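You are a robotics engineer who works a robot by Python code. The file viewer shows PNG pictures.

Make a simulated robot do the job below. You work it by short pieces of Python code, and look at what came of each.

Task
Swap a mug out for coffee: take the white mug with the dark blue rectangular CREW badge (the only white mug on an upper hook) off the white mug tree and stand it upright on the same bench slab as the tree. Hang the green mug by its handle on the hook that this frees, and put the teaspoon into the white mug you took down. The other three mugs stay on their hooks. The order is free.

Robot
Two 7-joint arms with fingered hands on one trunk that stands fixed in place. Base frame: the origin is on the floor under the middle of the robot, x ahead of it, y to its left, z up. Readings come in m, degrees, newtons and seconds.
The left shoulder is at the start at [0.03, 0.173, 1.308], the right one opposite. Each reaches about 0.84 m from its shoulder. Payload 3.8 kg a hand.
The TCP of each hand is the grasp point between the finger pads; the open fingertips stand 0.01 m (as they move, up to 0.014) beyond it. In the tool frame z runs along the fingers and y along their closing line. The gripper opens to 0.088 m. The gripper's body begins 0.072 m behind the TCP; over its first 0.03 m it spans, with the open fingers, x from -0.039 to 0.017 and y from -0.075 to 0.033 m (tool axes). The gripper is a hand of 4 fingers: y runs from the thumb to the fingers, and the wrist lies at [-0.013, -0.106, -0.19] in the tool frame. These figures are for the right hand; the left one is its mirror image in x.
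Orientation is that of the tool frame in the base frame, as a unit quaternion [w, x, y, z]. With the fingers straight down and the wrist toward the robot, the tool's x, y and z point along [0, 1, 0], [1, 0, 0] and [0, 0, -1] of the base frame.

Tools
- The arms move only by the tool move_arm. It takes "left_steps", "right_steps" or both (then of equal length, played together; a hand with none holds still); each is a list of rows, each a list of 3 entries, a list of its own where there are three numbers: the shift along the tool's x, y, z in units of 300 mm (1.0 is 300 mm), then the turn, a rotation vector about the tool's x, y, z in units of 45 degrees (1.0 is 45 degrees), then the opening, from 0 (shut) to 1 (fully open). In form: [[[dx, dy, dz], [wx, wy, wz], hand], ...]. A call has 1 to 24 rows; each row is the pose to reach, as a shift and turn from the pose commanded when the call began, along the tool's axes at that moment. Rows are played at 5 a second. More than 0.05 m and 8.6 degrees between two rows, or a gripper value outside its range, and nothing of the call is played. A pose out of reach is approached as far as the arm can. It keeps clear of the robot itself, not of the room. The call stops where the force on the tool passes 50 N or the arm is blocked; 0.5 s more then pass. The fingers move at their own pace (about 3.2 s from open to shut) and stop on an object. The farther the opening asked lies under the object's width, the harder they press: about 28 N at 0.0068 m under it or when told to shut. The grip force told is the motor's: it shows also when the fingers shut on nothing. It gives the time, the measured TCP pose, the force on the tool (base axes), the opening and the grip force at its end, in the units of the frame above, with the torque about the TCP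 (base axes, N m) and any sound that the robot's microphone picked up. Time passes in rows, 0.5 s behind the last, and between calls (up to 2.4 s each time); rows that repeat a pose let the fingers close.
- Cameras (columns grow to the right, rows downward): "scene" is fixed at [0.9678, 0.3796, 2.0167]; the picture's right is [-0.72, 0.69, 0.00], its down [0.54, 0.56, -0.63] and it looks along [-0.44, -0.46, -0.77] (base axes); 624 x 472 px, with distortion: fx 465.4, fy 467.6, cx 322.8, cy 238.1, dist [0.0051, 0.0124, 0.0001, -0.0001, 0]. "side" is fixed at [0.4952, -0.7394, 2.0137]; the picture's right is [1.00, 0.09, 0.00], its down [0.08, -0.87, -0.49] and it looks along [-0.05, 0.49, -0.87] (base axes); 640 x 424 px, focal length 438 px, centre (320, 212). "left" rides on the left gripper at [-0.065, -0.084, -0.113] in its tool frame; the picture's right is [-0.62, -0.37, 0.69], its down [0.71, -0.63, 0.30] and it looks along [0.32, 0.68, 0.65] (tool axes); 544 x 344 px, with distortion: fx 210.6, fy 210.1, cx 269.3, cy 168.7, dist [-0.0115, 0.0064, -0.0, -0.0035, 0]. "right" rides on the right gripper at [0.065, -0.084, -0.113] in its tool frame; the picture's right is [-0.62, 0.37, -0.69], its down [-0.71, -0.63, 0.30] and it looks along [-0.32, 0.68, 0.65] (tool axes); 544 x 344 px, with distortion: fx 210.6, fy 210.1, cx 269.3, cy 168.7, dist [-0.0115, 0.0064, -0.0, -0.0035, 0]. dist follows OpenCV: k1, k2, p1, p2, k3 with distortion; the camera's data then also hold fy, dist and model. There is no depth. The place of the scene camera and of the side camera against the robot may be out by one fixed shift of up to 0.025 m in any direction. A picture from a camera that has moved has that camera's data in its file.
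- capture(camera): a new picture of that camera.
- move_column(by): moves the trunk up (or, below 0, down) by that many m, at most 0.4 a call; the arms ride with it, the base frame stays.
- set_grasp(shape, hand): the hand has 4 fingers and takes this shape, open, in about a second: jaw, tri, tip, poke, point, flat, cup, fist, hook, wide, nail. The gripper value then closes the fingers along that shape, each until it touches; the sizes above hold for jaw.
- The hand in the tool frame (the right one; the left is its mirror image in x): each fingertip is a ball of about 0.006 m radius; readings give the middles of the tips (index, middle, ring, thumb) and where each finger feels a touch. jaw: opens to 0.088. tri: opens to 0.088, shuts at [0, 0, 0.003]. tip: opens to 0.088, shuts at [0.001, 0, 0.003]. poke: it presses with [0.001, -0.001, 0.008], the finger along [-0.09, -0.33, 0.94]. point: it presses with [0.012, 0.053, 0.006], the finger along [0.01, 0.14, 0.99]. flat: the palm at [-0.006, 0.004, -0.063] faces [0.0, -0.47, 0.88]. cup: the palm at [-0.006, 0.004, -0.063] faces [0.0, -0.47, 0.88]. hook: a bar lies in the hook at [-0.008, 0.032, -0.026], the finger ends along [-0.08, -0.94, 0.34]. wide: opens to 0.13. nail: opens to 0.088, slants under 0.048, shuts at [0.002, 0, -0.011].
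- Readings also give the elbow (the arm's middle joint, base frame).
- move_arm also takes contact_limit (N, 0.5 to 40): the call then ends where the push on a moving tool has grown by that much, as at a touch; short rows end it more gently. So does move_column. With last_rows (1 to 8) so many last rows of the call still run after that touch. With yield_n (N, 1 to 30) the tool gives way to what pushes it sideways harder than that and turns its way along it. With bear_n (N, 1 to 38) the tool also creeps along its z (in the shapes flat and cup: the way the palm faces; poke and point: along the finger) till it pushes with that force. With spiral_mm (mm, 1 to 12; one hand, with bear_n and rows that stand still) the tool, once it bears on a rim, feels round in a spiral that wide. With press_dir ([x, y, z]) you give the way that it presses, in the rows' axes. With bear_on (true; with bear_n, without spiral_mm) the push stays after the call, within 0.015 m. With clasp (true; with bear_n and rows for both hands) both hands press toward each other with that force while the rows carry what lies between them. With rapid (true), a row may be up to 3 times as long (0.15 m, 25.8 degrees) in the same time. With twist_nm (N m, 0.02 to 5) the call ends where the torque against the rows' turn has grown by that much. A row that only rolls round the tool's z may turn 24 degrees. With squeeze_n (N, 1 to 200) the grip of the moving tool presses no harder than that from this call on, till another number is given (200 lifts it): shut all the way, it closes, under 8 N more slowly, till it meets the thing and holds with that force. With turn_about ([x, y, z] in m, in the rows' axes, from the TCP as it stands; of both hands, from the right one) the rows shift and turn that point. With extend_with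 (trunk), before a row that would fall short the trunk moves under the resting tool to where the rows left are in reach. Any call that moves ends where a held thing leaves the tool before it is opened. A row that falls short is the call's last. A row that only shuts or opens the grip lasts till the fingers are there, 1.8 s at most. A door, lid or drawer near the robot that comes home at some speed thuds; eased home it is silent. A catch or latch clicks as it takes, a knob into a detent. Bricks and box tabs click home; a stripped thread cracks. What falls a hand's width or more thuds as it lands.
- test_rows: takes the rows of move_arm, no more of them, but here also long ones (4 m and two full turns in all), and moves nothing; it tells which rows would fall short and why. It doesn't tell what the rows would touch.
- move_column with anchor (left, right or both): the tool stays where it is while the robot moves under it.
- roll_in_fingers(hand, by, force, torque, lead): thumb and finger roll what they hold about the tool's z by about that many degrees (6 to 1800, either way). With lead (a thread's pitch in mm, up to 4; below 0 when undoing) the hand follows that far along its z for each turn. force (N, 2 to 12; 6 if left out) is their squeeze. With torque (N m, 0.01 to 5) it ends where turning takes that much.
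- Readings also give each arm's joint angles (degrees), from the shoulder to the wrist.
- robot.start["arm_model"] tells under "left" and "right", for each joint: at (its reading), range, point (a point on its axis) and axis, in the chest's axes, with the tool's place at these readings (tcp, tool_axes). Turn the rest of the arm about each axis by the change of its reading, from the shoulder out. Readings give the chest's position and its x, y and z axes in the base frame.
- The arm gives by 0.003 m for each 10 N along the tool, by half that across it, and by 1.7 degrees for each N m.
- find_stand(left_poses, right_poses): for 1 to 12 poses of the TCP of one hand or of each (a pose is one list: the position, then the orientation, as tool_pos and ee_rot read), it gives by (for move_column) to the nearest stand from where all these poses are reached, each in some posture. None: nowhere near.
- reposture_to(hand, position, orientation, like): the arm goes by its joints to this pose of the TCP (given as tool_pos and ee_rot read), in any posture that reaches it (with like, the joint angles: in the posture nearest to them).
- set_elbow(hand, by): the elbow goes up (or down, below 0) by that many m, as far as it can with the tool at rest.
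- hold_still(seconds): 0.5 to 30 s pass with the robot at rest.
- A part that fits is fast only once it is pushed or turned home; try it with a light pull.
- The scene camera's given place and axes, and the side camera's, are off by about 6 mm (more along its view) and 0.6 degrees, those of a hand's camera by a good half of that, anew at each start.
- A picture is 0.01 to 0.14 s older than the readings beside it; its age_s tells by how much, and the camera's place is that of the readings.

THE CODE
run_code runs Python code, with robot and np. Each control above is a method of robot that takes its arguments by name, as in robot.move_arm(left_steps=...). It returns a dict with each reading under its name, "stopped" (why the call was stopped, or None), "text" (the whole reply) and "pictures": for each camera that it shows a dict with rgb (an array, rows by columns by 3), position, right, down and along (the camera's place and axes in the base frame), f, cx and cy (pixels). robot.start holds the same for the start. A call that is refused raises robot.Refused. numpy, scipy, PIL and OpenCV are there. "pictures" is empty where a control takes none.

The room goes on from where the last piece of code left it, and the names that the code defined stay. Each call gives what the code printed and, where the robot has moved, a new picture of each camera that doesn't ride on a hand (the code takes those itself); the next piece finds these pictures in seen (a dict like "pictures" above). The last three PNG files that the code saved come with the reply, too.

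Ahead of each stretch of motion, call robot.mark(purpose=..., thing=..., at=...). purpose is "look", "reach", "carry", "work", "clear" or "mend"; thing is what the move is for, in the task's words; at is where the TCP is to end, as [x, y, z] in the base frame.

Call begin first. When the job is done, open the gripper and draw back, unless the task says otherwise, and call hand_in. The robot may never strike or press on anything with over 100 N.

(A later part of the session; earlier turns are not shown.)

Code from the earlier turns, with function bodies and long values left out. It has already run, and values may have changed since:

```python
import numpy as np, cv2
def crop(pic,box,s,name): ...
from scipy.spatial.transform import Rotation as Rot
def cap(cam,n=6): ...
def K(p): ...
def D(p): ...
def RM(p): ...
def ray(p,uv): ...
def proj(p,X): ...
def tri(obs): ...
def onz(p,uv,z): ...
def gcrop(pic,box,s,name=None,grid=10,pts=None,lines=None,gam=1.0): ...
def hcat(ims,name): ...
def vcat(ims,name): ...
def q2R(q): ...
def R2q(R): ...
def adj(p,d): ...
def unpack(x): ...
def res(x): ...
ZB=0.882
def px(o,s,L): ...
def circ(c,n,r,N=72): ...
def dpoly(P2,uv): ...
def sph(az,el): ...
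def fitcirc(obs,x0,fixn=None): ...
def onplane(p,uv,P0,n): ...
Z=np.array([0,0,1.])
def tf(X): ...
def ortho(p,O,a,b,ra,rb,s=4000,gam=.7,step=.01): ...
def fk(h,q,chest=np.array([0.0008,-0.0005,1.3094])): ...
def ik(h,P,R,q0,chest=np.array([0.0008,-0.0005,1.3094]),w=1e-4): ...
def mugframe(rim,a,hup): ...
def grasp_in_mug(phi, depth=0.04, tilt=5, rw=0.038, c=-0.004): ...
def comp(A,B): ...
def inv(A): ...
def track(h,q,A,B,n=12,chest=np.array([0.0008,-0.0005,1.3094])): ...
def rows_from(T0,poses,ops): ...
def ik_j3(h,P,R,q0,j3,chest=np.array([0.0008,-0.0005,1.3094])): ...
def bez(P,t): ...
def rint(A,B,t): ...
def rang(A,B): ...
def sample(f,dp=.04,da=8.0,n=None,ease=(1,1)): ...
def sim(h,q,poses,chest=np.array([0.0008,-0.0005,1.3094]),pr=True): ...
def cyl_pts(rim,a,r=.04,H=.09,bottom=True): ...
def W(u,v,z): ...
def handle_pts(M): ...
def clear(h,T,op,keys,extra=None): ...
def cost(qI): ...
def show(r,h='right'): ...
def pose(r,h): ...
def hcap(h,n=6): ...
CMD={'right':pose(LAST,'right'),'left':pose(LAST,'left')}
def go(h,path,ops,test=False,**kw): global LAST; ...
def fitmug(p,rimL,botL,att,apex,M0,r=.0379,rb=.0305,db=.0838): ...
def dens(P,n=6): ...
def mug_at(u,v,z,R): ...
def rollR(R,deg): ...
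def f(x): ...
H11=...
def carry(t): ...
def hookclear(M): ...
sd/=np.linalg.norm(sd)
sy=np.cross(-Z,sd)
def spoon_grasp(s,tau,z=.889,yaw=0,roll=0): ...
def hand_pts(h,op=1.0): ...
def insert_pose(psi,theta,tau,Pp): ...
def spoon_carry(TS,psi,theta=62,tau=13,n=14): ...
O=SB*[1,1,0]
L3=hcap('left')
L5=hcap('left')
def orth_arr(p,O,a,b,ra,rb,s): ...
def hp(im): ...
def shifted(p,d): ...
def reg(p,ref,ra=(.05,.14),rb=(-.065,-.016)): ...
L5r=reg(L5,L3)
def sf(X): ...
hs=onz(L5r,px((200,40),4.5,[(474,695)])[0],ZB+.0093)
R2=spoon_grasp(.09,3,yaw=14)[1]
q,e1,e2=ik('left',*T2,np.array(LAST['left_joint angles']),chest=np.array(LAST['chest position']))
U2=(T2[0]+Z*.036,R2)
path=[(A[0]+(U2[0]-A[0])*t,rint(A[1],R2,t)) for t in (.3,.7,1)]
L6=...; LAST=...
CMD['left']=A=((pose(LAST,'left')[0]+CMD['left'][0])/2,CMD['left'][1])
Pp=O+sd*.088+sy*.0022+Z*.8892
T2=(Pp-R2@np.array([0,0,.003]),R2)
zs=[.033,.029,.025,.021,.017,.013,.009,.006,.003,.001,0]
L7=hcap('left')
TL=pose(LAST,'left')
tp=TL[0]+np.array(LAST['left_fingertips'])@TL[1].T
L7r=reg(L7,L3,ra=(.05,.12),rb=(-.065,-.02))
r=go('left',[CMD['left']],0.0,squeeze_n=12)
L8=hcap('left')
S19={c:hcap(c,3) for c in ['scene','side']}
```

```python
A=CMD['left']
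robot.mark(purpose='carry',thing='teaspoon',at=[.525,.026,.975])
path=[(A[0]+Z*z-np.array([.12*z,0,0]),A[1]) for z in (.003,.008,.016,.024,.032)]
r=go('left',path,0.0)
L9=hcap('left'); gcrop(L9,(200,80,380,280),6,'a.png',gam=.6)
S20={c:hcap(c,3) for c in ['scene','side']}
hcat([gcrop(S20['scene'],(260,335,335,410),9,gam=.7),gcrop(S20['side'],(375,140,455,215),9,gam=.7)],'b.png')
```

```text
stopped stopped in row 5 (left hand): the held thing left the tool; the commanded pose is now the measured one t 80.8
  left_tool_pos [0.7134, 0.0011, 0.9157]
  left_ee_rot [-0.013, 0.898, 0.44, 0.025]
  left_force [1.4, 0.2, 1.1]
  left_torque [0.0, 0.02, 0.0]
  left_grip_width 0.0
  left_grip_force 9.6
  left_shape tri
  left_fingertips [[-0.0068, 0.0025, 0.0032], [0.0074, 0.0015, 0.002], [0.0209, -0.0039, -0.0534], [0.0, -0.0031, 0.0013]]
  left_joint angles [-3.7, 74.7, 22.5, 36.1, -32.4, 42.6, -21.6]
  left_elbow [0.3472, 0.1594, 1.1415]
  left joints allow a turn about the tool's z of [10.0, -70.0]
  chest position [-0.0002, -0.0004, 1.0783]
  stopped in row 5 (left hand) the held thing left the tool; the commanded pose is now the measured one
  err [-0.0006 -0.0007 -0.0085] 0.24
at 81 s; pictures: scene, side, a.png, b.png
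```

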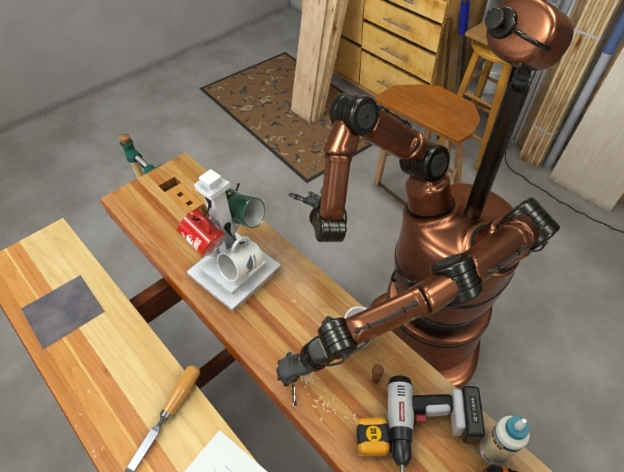

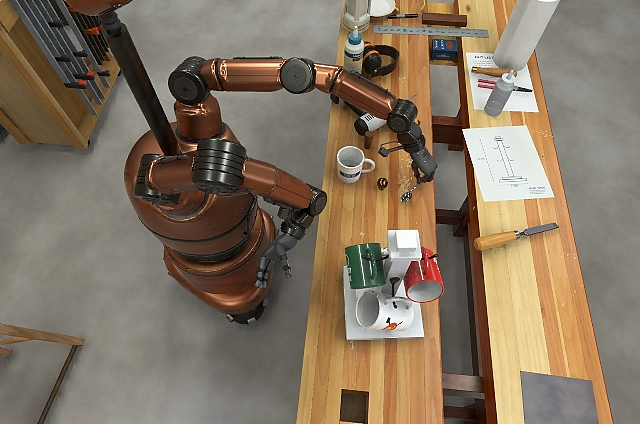

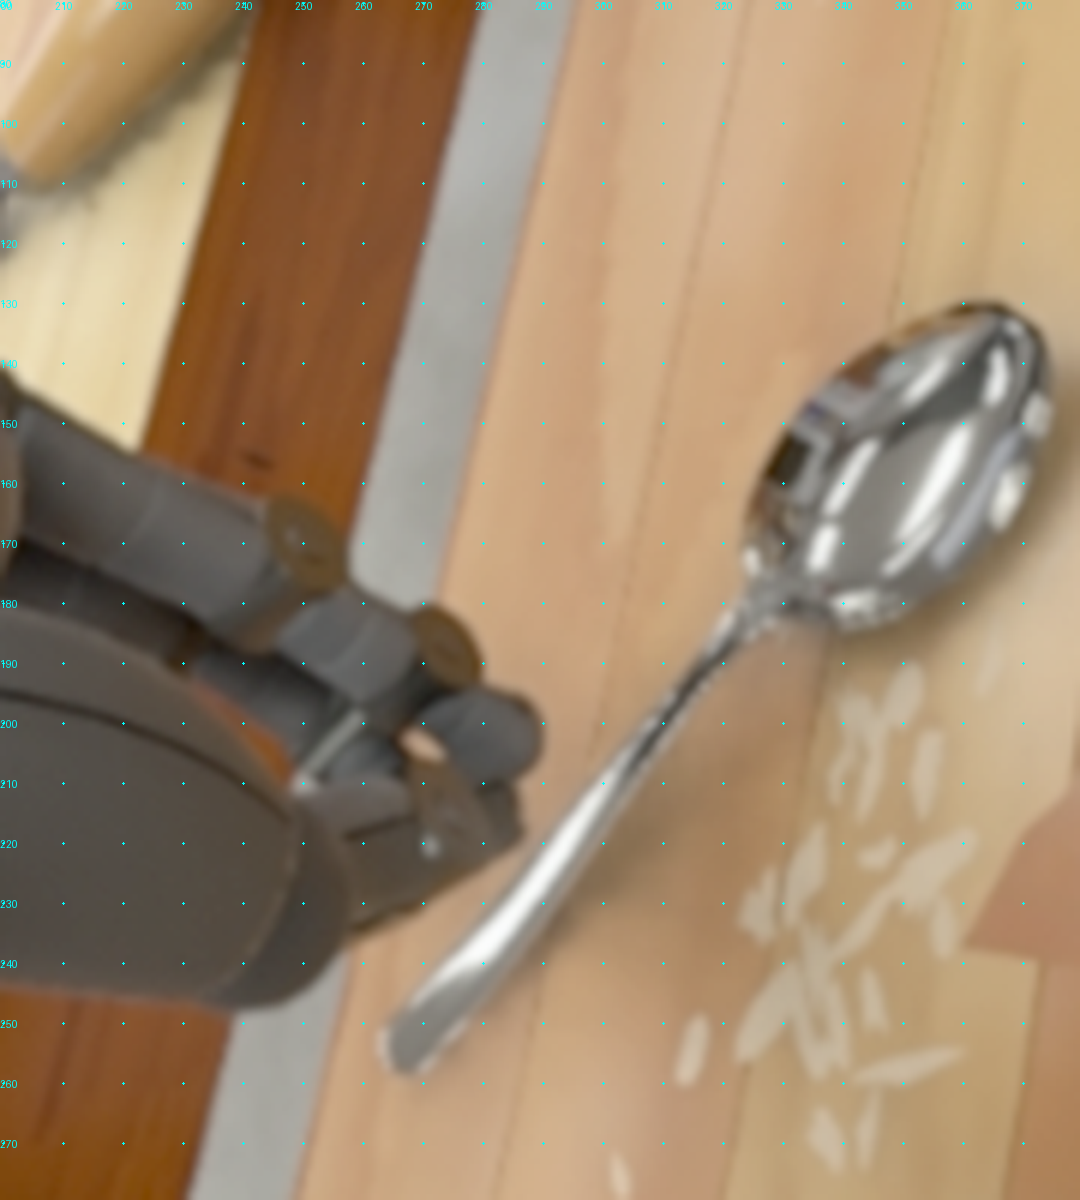

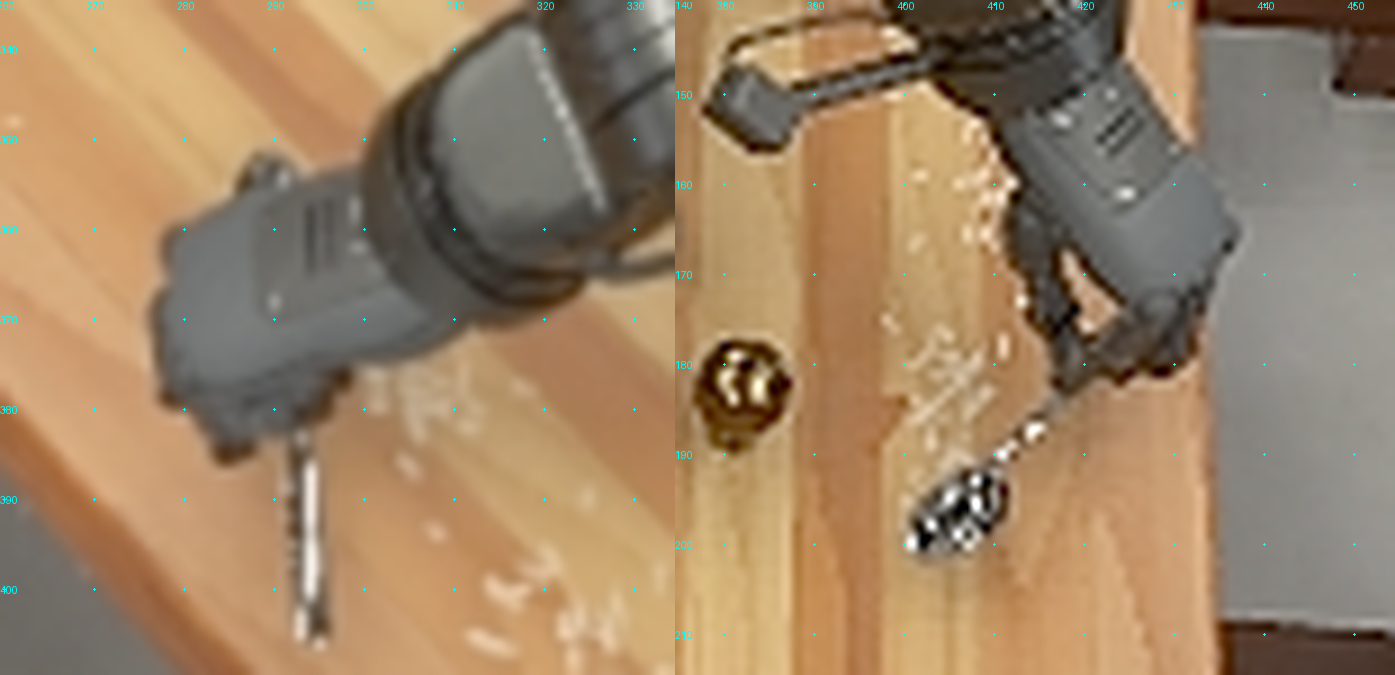

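```python
TL9=pose(LAST,'left'); TL8=(np.array([0.718,0.0037,0.8935]),TL9[1]); TL5=(np.array([0.7257,0.0094,0.9074]),q2R([-0.046,0.907,0.406,0.103]))
TR11=(np.array([0.4822,-0.1677,0.9337]),q2R([-0.089,0.952,-0.292,0.027]))
def yz(p,T,x): return ortho(p,T[0]+T[1][:,0]*x,T[1][:,1],T[1][:,2],(-.04,.04),(-.045,.02),s=7000,gam=.55)
hcat([yz(L9,TL9,-.006),yz(L9,TL9,-.013),yz(L8,TL8,-.007)],'a.png')
hcat([yz(H11,TR11,.006),yz(H11,TR11,.011),yz(L5,TL5,-.008)],'b.png')
L10=hcap('left'); print(L10['raw']['sd'])
hcat([gcrop(L10,(230,110,390,280),5,gam=.6),ortho(S20['side'],TL9[0],TL9[1][:,1],TL9[1][:,2],(-.05,.05),(-.08,.02),s=7000,gam=.55)],'c.png')
```

```text
5.329083537171789
at 83 s; pictures: a.png, b.png, c.png
```

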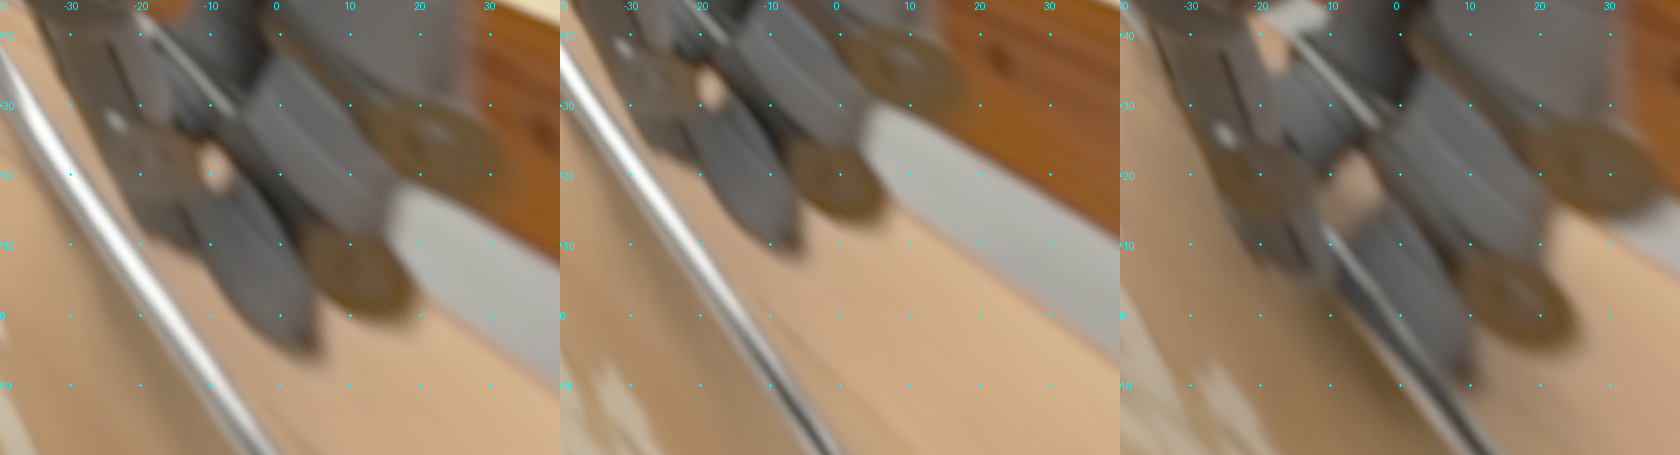

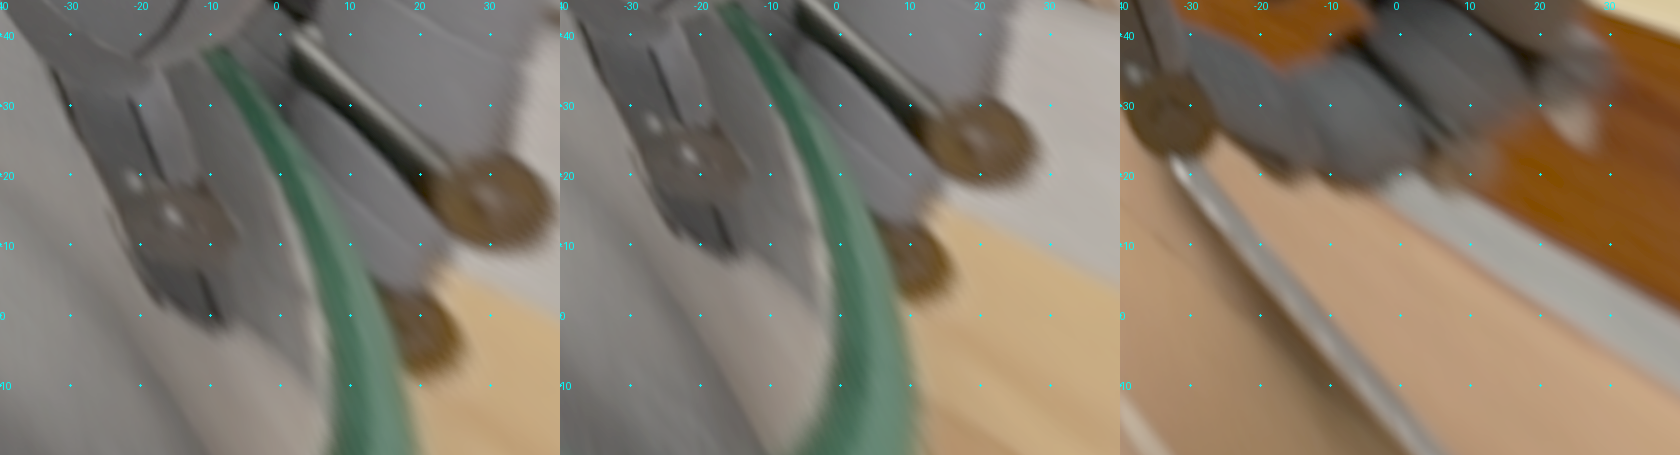

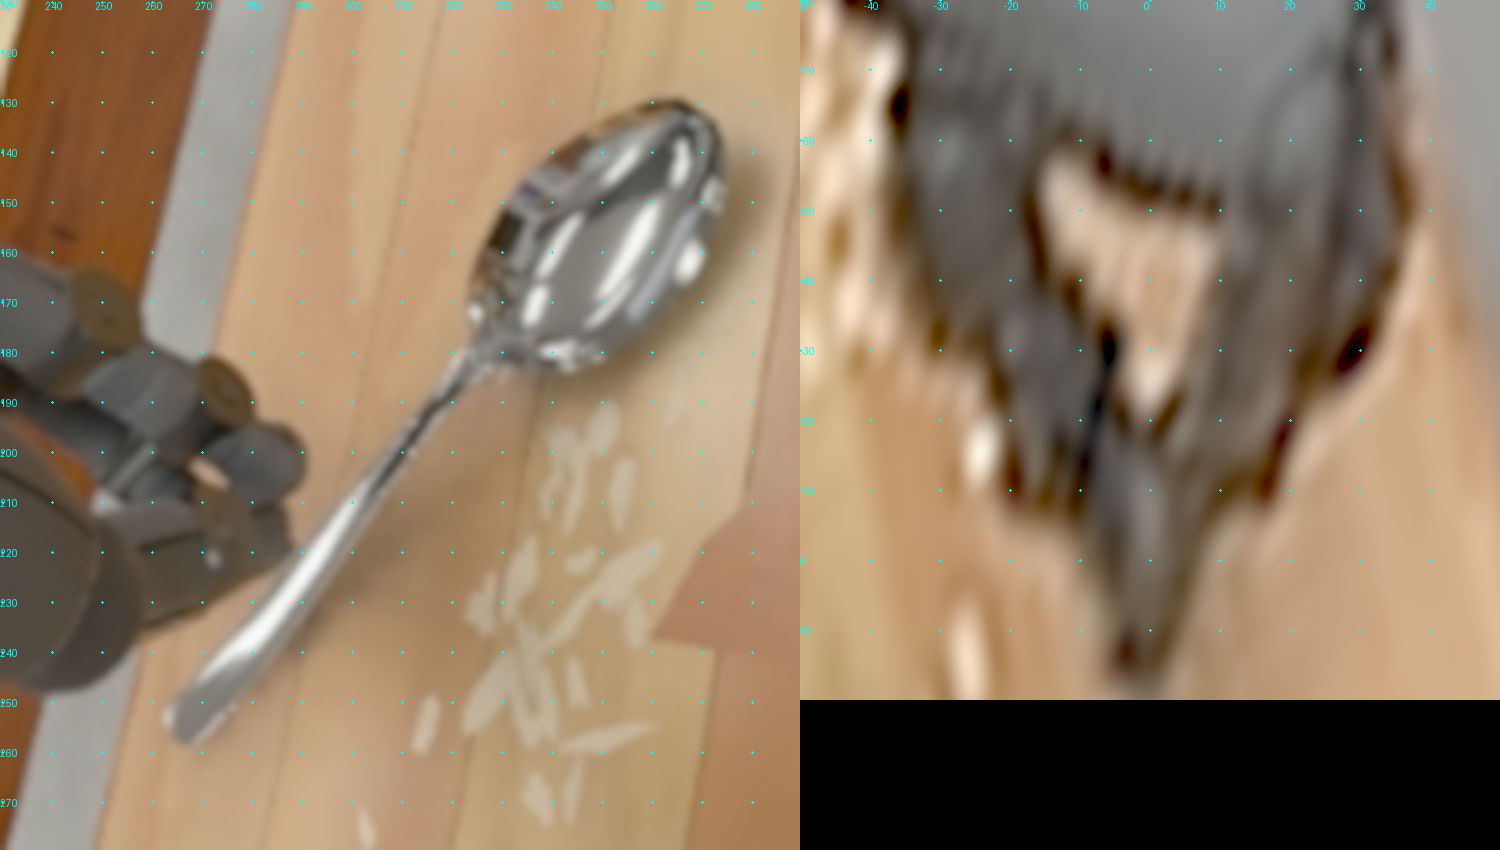

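```python
L10r=reg(L10,L3,ra=(.05,.12),rb=(-.065,-.02))
Q=[onz(L10r,px((230,110),5,[uv])[0],ZB+hh) for uv,hh in [((695,112),.0125),((478,355),.0145),((410,440),.011),((330,548),.0073),((262,640),.0045),((178,735),.003)]]
for x in Q: print(sf(x))
d=(Q[-1]-Q[0])*[1,1,0]; print(np.linalg.norm(d)); d/=np.linalg.norm(d); az=np.degrees(np.arctan2(d[1],d[0])); print(az)
sig=[(x-Q[0])@d for x in Q]; Pp=np.array([np.interp(.075,sig,[x[i] for x in Q]) for i in range(3)]); print(Pp,sf(Pp))
R3=spoon_grasp(.09,-1.5,yaw=az+2-np.degrees(np.arctan2(sd[1],sd[0])))[1]; Pp[2]=.8893; T3=(Pp,R3)
q,e1,e2=ik('left',*T3,np.array(LAST['left_joint angles']),chest=np.array(LAST['chest position'])); print(np.round(q),e1,e2)
hcat([gcrop(S20['scene'],(260,335,335,410),9,gam=.7,pts=Q),gcrop(S20['side'],(375,140,455,215),9,gam=.7,pts=Q)],'b.png')
CMD['left']=A=pose(LAST,'left')
path=[(A[0]+(T3[0]+Z*.014-A[0])*t,rint(A[1],R3,t)) for t in (.25,.5,.75,1)]+[(T3[0]+Z*z,R3) for z in (.010,.006,.003,.0015,.0005,-.0005,-.0015,-.0025,-.0035)]
r=go('left',path,.27,test=True)
if 'every row is in reach' in r['text'] and q[3]>22:
    robot.mark(purpose='mend',thing='teaspoon',at=T3[0].tolist())
    r=go('left',path,.27,contact_limit=2)
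    L11=hcap('left'); TL=pose(LAST,'left'); tp=TL[0]+np.array(LAST['left_fingertips'])@TL[1].T; print([sf(t) for t in tp])
    L11r=reg(L11,L3,ra=(.05,.12),rb=(-.065,-.02))
    gcrop(L11,(200,80,380,280),6,'a.png',gam=.6)
```

```text
[ 0.58  0.16 -0.62] -0.8392742740069093
[0.0116 0.0203 0.0125]
[0.0531 0.0071 0.0145]
[0.0705 0.0035 0.011 ]
[ 0.0935 -0.0031  0.0073]
[ 0.1149 -0.0098  0.0045]
[ 0.1412 -0.0169  0.003 ]
0.1348275308158467
54.20200759380046
[0.71295466 0.00119842 0.89088   ] [ 0.0837 -0.0003  0.0089]
[ -2.  78.  23.  35. -31.  41. -19.] 6.012047050724471e-07 0.00013967745059525403
every row is in reach
left fingertips at the last pose, as now bent (base frame): [[0.711, -0.005, 0.884], [0.72, 0.007, 0.884], [0.722, 0.024, 0.937], [0.71, 0.005, 0.886]]
stopped stopped in row 11 (left hand): the force on the tool changed by as much as was asked; the commanded pose now lies on the row's line, as far along as the tool got t 88.2
  left_tool_pos [0.7138, 0.0023, 0.8894]
  left_ee_rot [0.008, 0.882, 0.471, -0.012]
  left_force [-0.4, 0.3, 0.9]
  left_torque [0.02, -0.01, 0.04]
  left_grip_width 0.0237
  left_grip_force 0.0
  left_shape tri
  left_fingertips [[-0.0082, 0.0175, 0.0033], [0.0076, 0.017, 0.003], [0.0204, -0.0059, -0.047], [-0.0002, -0.019, 0.0031]]
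  left_touch [None, [0.0112, 0.0167, 0.01], None, [-0.0029, -0.022, 0.0109]]
  left_joint angles [-2.2, 77.4, 22.8, 35.1, -30.5, 41.1, -18.7]
  left_elbow [0.353, 0.1655, 1.1241]
  left joints allow a turn about the tool's z of [10.0, -60.0]
  chest position [-0.0002, -0.0003, 1.0783]
  stopped in row 11 (left hand) the force on the tool changed by as much as was asked; the commanded pose now lies on the row's line, as far along as the tool got
  err [0.0008 0.0011 0.0036] 0.22
[array([0.0825, 0.0185, 0.0044]), array([0.0974, 0.0132, 0.0042]), array([ 0.1038, -0.0131,  0.0538]), array([ 0.0789, -0.0186,  0.0043])]
[ 1.71 -0.19 -0.65] -0.7596776208696139
at 88 s; pictures: scene, side, b.png, a.png
```

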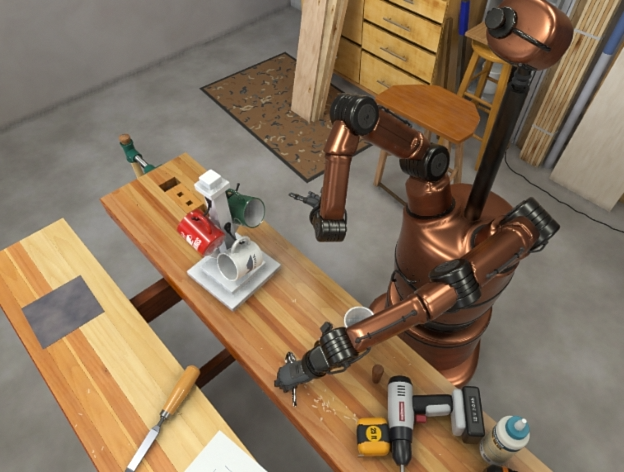

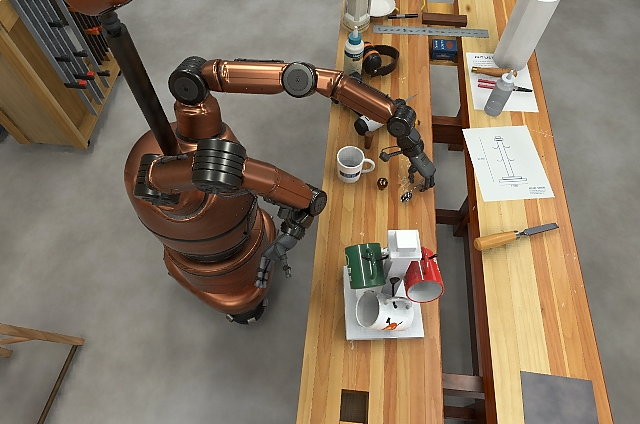

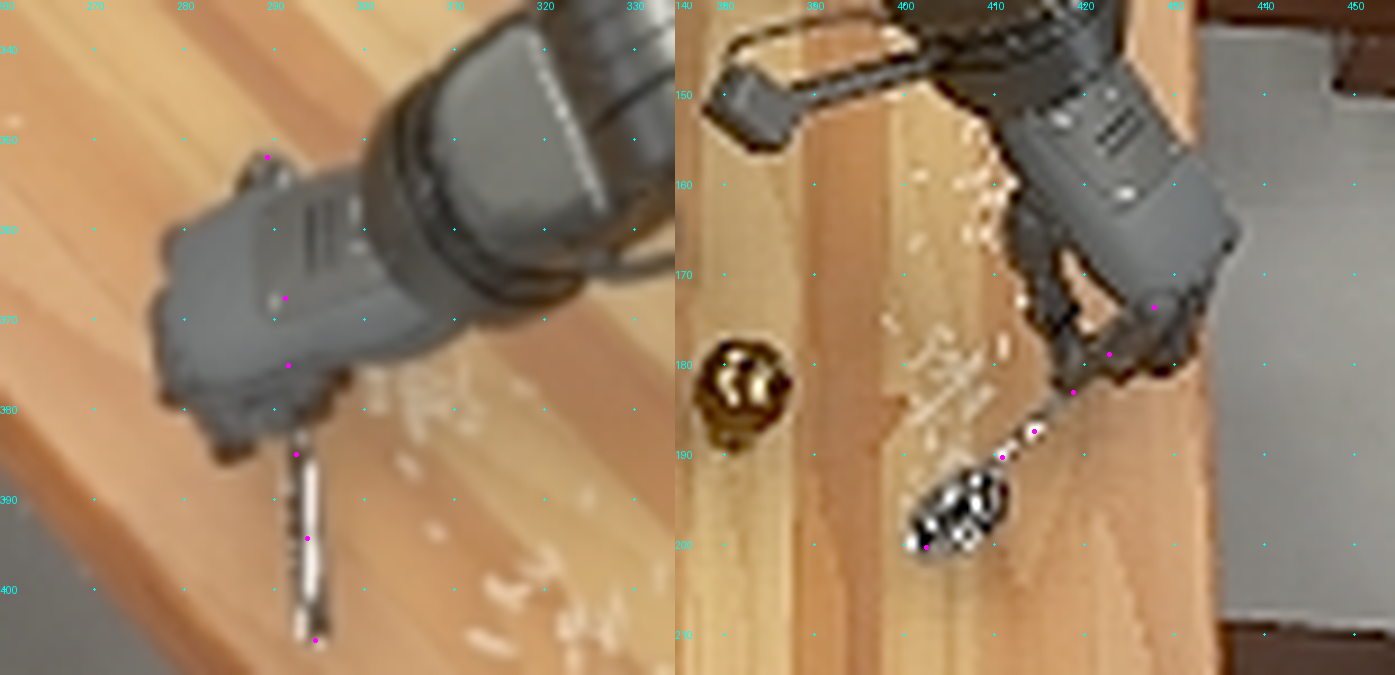

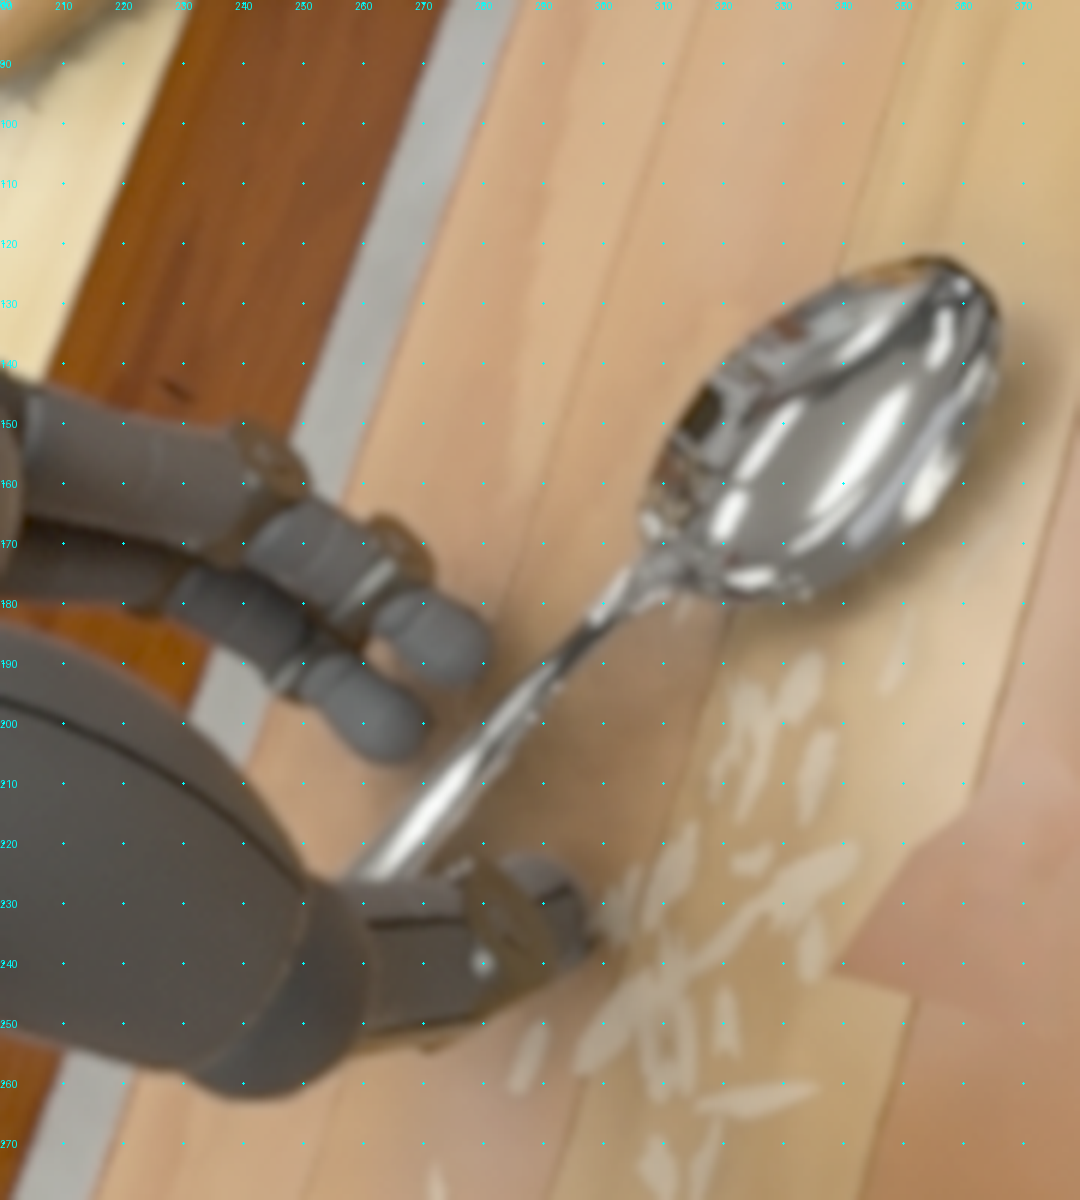

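```python
A=CMD['left']
r=go('left',[(A[0]+Z*.0006,A[1]),(A[0]+Z*.0006,A[1])],[.22,0.0],squeeze_n=10)
L12=hcap('left'); gcrop(L12,(200,80,380,280),6,'a.png',gam=.6)
S21={c:hcap(c,3) for c in ['scene','side']}
hcat([gcrop(S21['scene'],(260,335,335,410),9,gam=.7),gcrop(S21['side'],(375,140,455,215),9,gam=.7)],'b.png')
hcat([gcrop(L8,(255,180,310,235),12,gam=.55),gcrop(L12,(255,180,310,235),12,gam=.55)],'c.png')
```

```text
stopped None t 93.3
  left_tool_pos [0.7146, 0.002, 0.8914]
  left_ee_rot [0.008, 0.882, 0.471, -0.012]
  left_force [0.0, -1.1, 0.5]
  left_torque [0.01, -0.03, -0.02]
  left_grip_width 0.0001
  left_grip_force 5.9
  left_shape tri
  left_fingertips [[-0.007, 0.003, 0.0023], [0.0078, 0.0016, 0.0031], [0.0204, -0.0059, -0.0475], [0.0, -0.0062, 0.0016]]
  left_joint angles [-2.3, 77.5, 22.9, 34.7, -30.4, 41.4, -18.8]
  left_elbow [0.3518, 0.1609, 1.1201]
  left joints allow a turn about the tool's z of [10.0, -60.0]
  chest position [-0.0001, -0.0004, 1.0783]
  err [ 0.0008 -0.0003  0.0014] 0.0
at 94 s; pictures: scene, side, a.png, b.png, c.png
```

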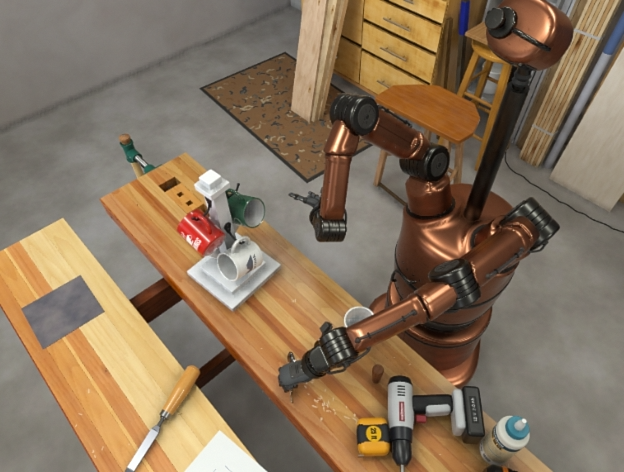

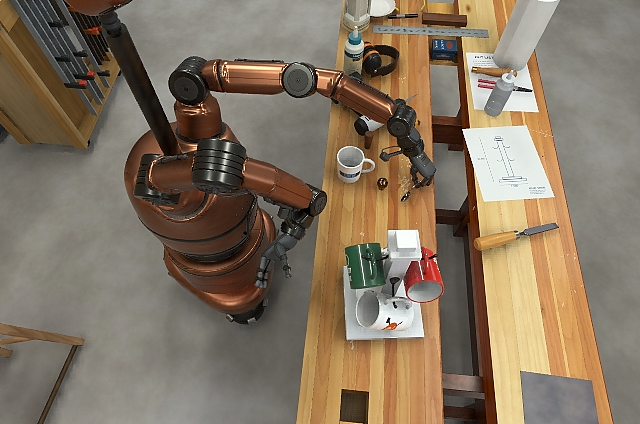

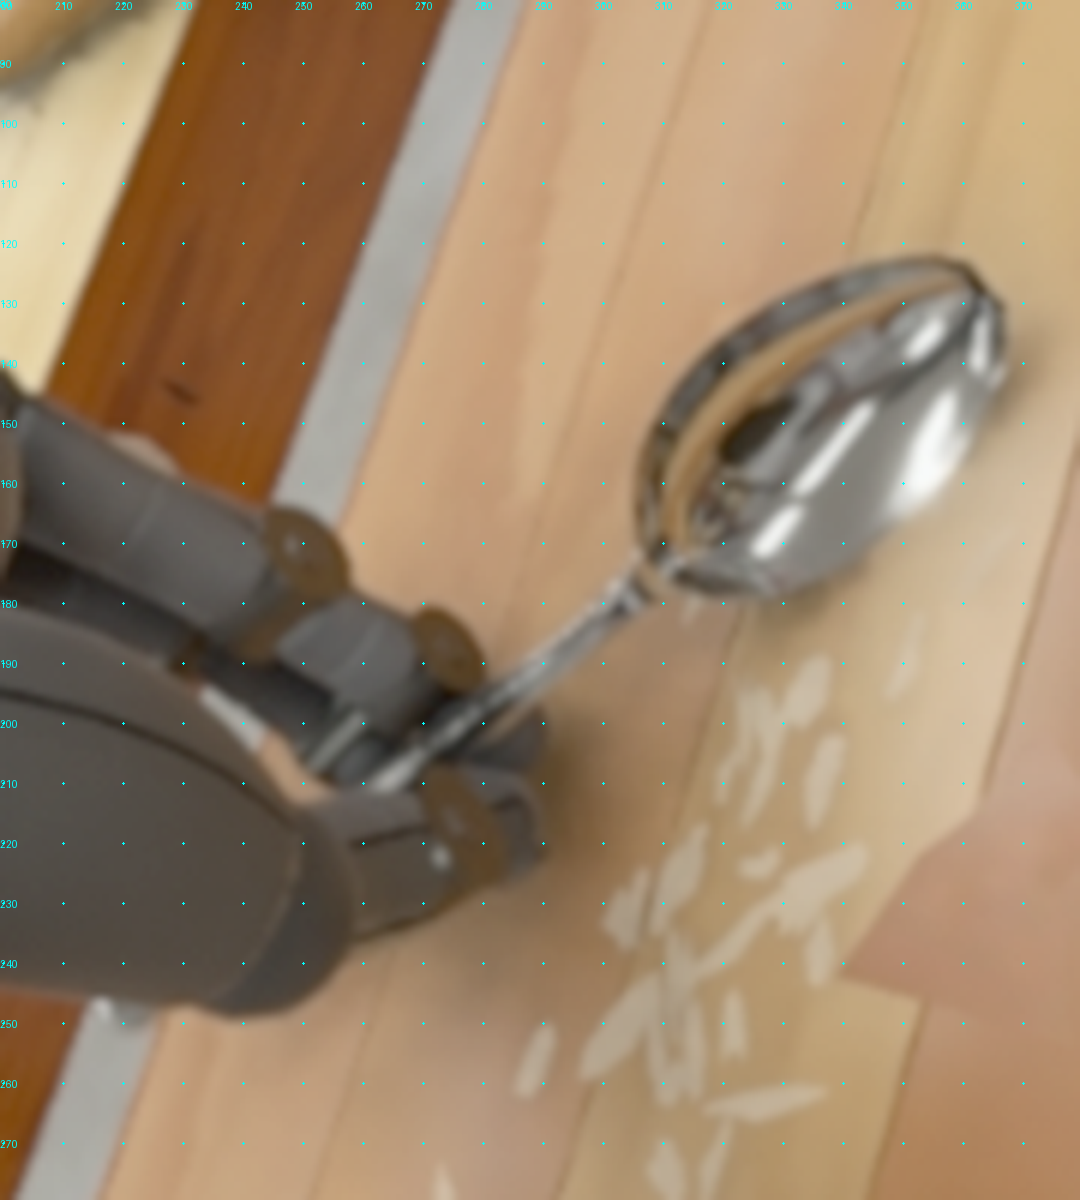

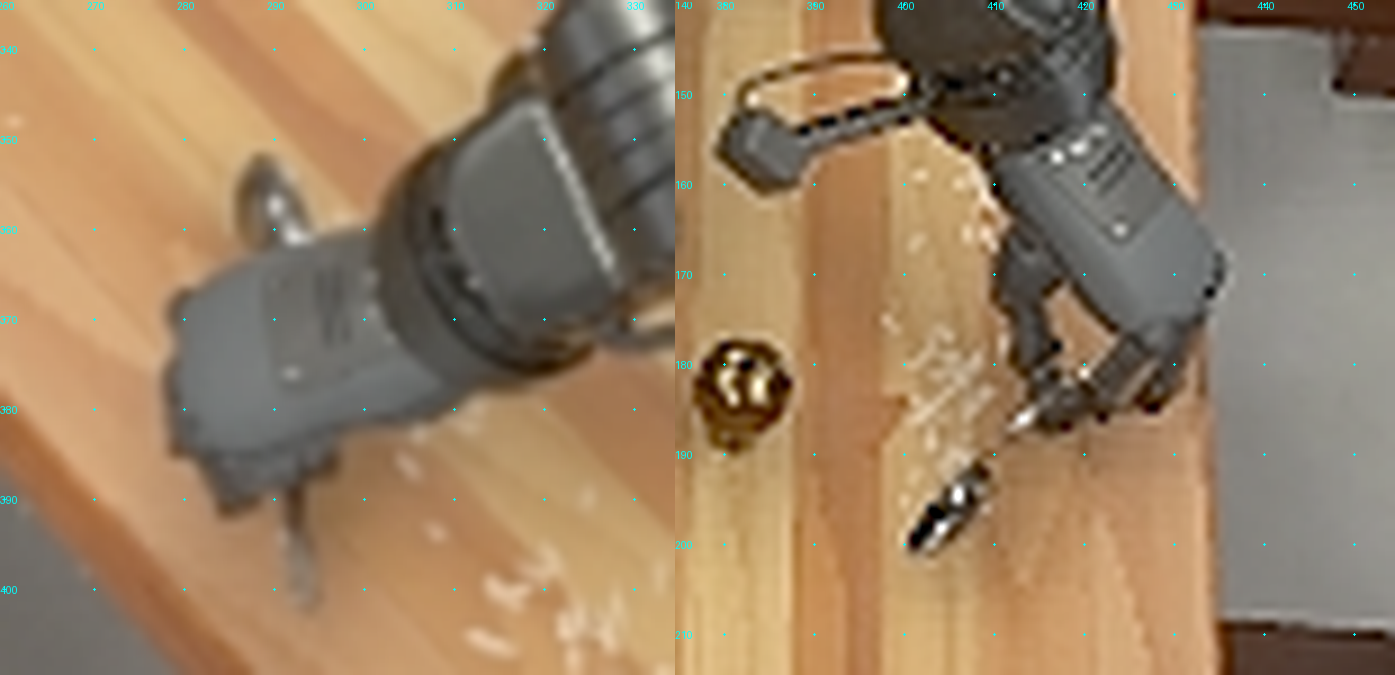

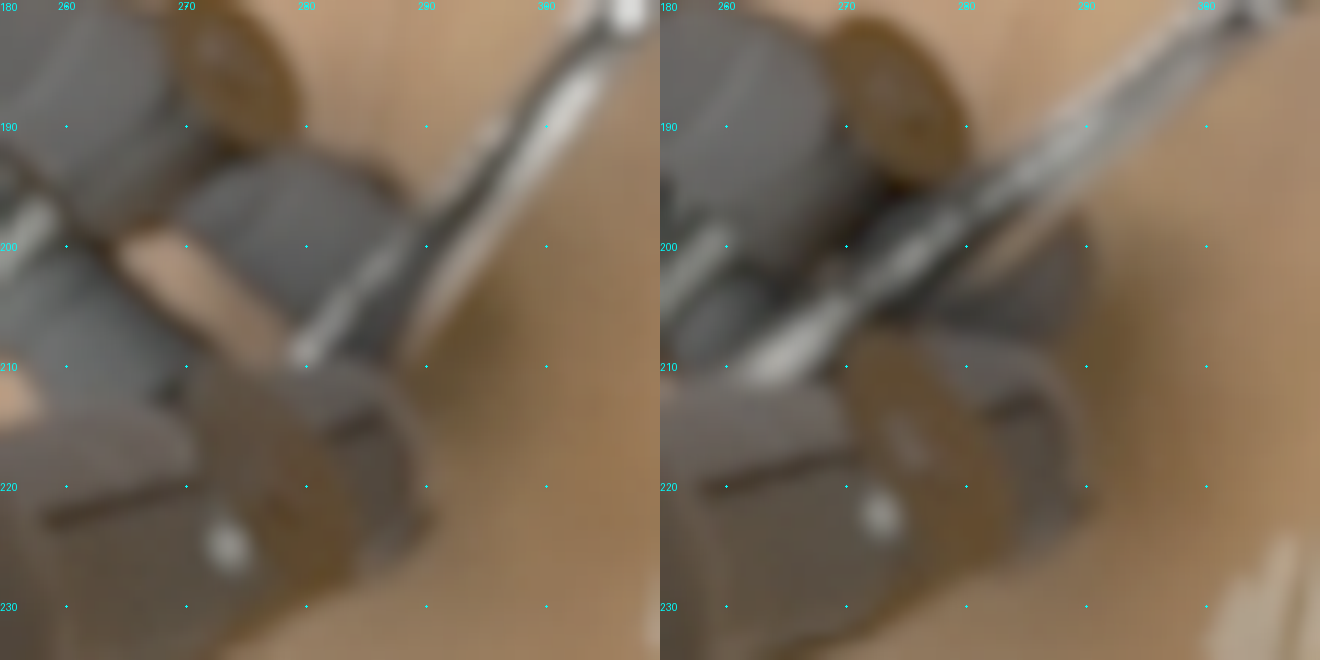

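```python
A=CMD['left']
robot.mark(purpose='mend',thing='teaspoon',at=(A[0]+d*.02).tolist())
r=go('left',[A],.27)
L13=hcap('left'); L13r=reg(L13,L3,ra=(.05,.12),rb=(-.065,-.02)); L12r=reg(L12,L3,ra=(.05,.12),rb=(-.065,-.02)); L8r=reg(L8,L3,ra=(.05,.12),rb=(-.065,-.02))
gcrop(L13,(200,80,380,280),6,'a.png',gam=.6)
S22={c:hcap(c,3) for c in ['scene','side']}
hcat([gcrop(S22['scene'],(260,335,335,410),9,gam=.7,pts=Q),gcrop(S22['side'],(375,140,455,215),9,gam=.7,pts=Q)],'b.png')
print([round(float(p['position'][2]),4) for p in (L11r,L12r,L13r)])
```

```text
stopped None t 95.1
  left_tool_pos [0.7146, 0.002, 0.8915]
  left_ee_rot [0.008, 0.882, 0.471, -0.012]
  left_force [-0.5, 0.3, -0.4]
  left_mean force [0.14, 0.02, -0.13]
  left_torque [0.01, 0.0, -0.03]
  left_grip_width 0.0239
  left_grip_force 0.1
  left_shape tri
  left_fingertips [[-0.0076, 0.0184, 0.0029], [0.0067, 0.0183, 0.003], [0.021, -0.0067, -0.0471], [-0.0003, -0.0188, 0.0019]]
  left_joint angles [-2.3, 77.5, 22.9, 34.7, -30.4, 41.4, -18.8]
  left_elbow [0.3518, 0.1609, 1.1201]
  left joints allow a turn about the tool's z of [10.0, -60.0]
  chest position [-0.0001, -0.0004, 1.0783]
  err [ 0.0008 -0.0003  0.0015] 0.0
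[ 1.22 -1.1   0.13] -0.7727792668357347
[ 1.2  -1.18  0.26] -0.8458818234998473
[ 1.32 -0.76 -1.55] -0.8349369465220385
[1.0038, 1.0047, 1.0046]
at 96 s; pictures: scene, side, a.png, b.png
```

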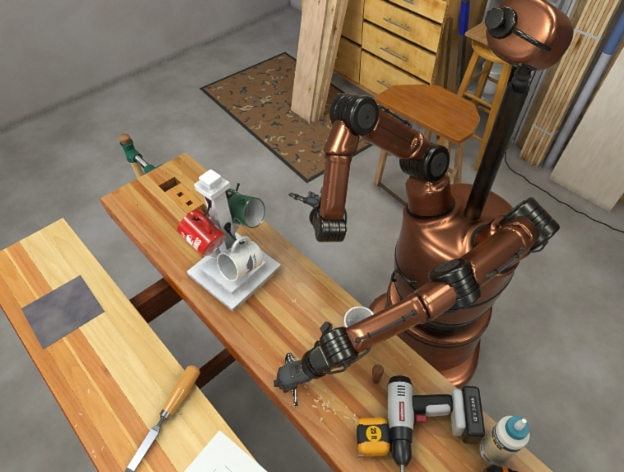

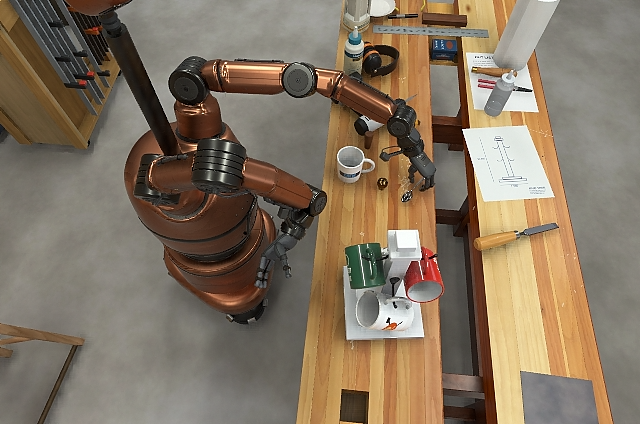

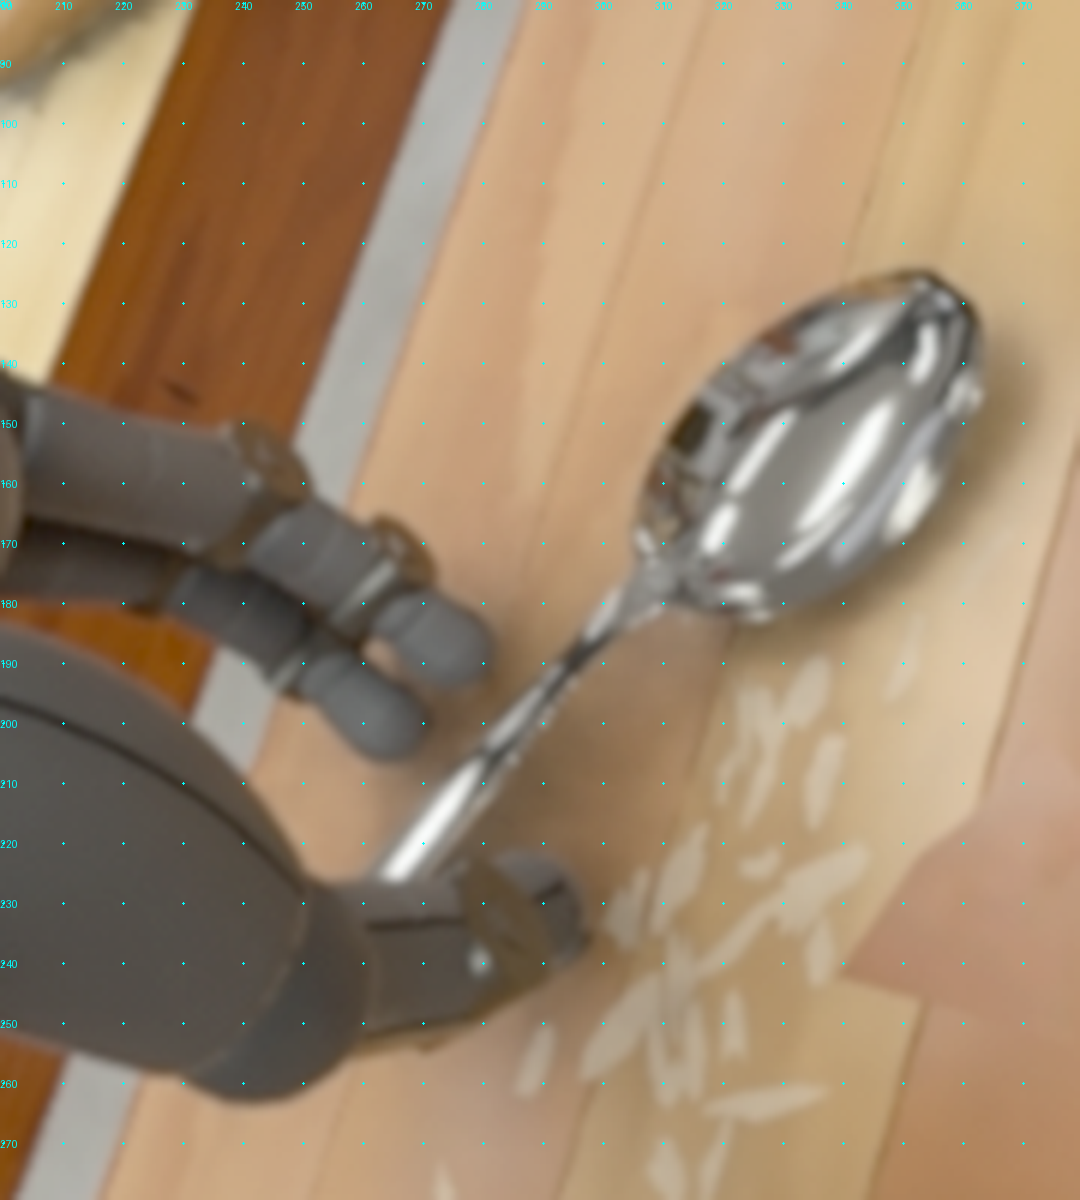

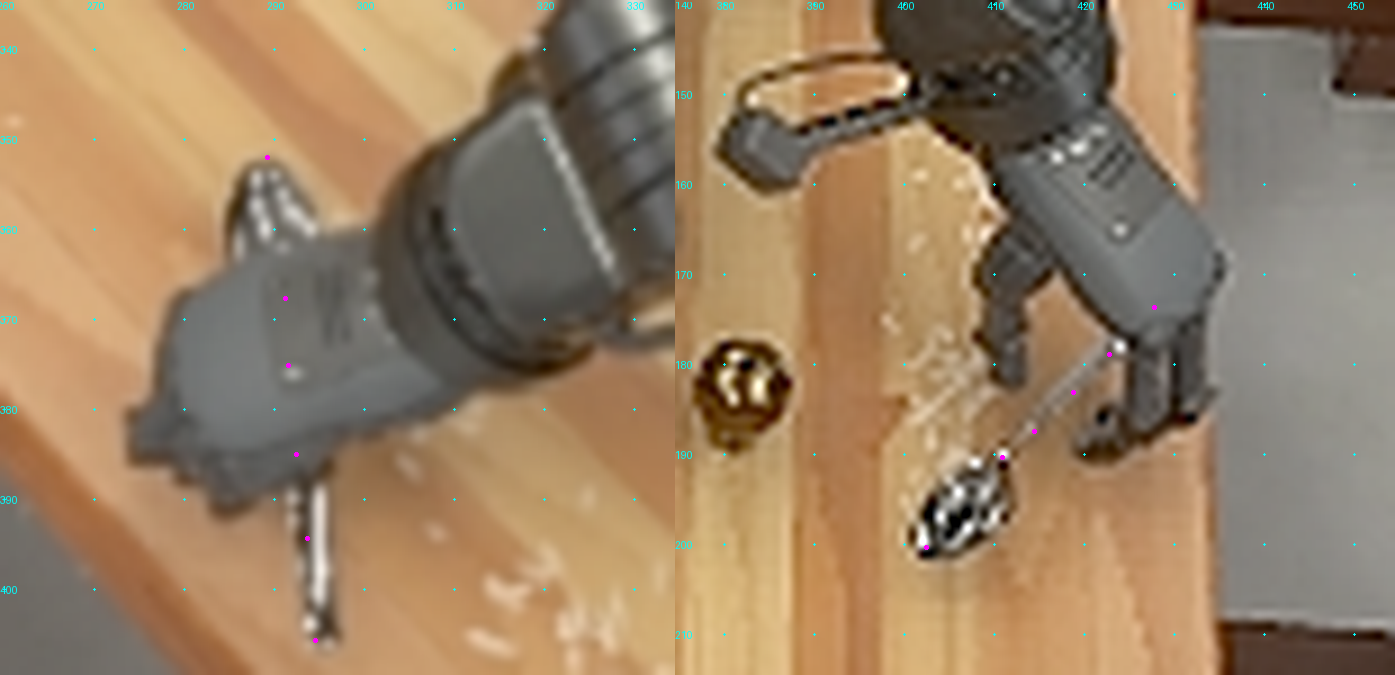

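```python
cL=np.array([-.065,-.084,-.113])
for nm,p,R in [('try2 open',L7r,R2),('try2 shut',L8r,R2),('touch',L11r,R3),('try3 shut',L12r,R3),('now',L13r,R3)]: print(nm,np.round(p['position']-R@cL,4))
Q=[onz(L13r,px((200,80),6,[uv])[0],ZB+hh) for uv,hh in [((945,280),.0125),((650,590),.0145),((565,678),.0115),((480,775),.0085),((400,865),.006)]]
now=L13r['position']-R3@cL
for x in Q: print(np.round(R3.T@(x-now),4))
A=CMD['left']
R4=Rot.from_rotvec(Z*np.radians(2)).as_matrix()@A[1]@Rot.from_rotvec([0,np.radians(1.5),0]).as_matrix()
P4=A[0]+A[1]@np.array([.021,-.001,0]); P4[2]=A[0][2]
q,e1,e2=ik('left',P4,R4,np.array(LAST['left_joint angles']),chest=np.array(LAST['chest position'])); print(np.round(q),e1,e2)
path=[(A[0]+(P4-A[0])*t+Z*z,rint(A[1],R4,t)) for t,z in [(.3,.002),(.7,.003),(1,.002)]]+[(P4+Z*z,R4) for z in (.001,0,-.001,-.002,-.003,-.004)]
r=go('left',path,.27,test=True)
```

```text
try2 open [0.719  0.0023 0.891 ]
try2 shut [0.7186 0.0022 0.8918]
touch [0.7144 0.0023 0.8892]
try3 shut [0.7149 0.0023 0.89  ]
now [0.7149 0.0023 0.89  ]
[-0.0752 -0.0016 -0.0026]
[-0.0324 -0.0043 -0.0057]
[-0.0174 -0.0024 -0.0031]
[-0.0002 -0.0015 -0.0005]
[ 0.0173 -0.0008  0.0015]
[ -2.  79.  22.  30. -31.  43. -19.] 3.2713687027046678e-06 0.0009690142027620403
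every row is in reach
left fingertips at the last pose, as now bent (base frame): [[0.735, 0.004, 0.884], [0.743, 0.017, 0.884], [0.73, 0.042, 0.934], [0.709, 0.03, 0.885]]
at 98 s; pictures: scene, side
```

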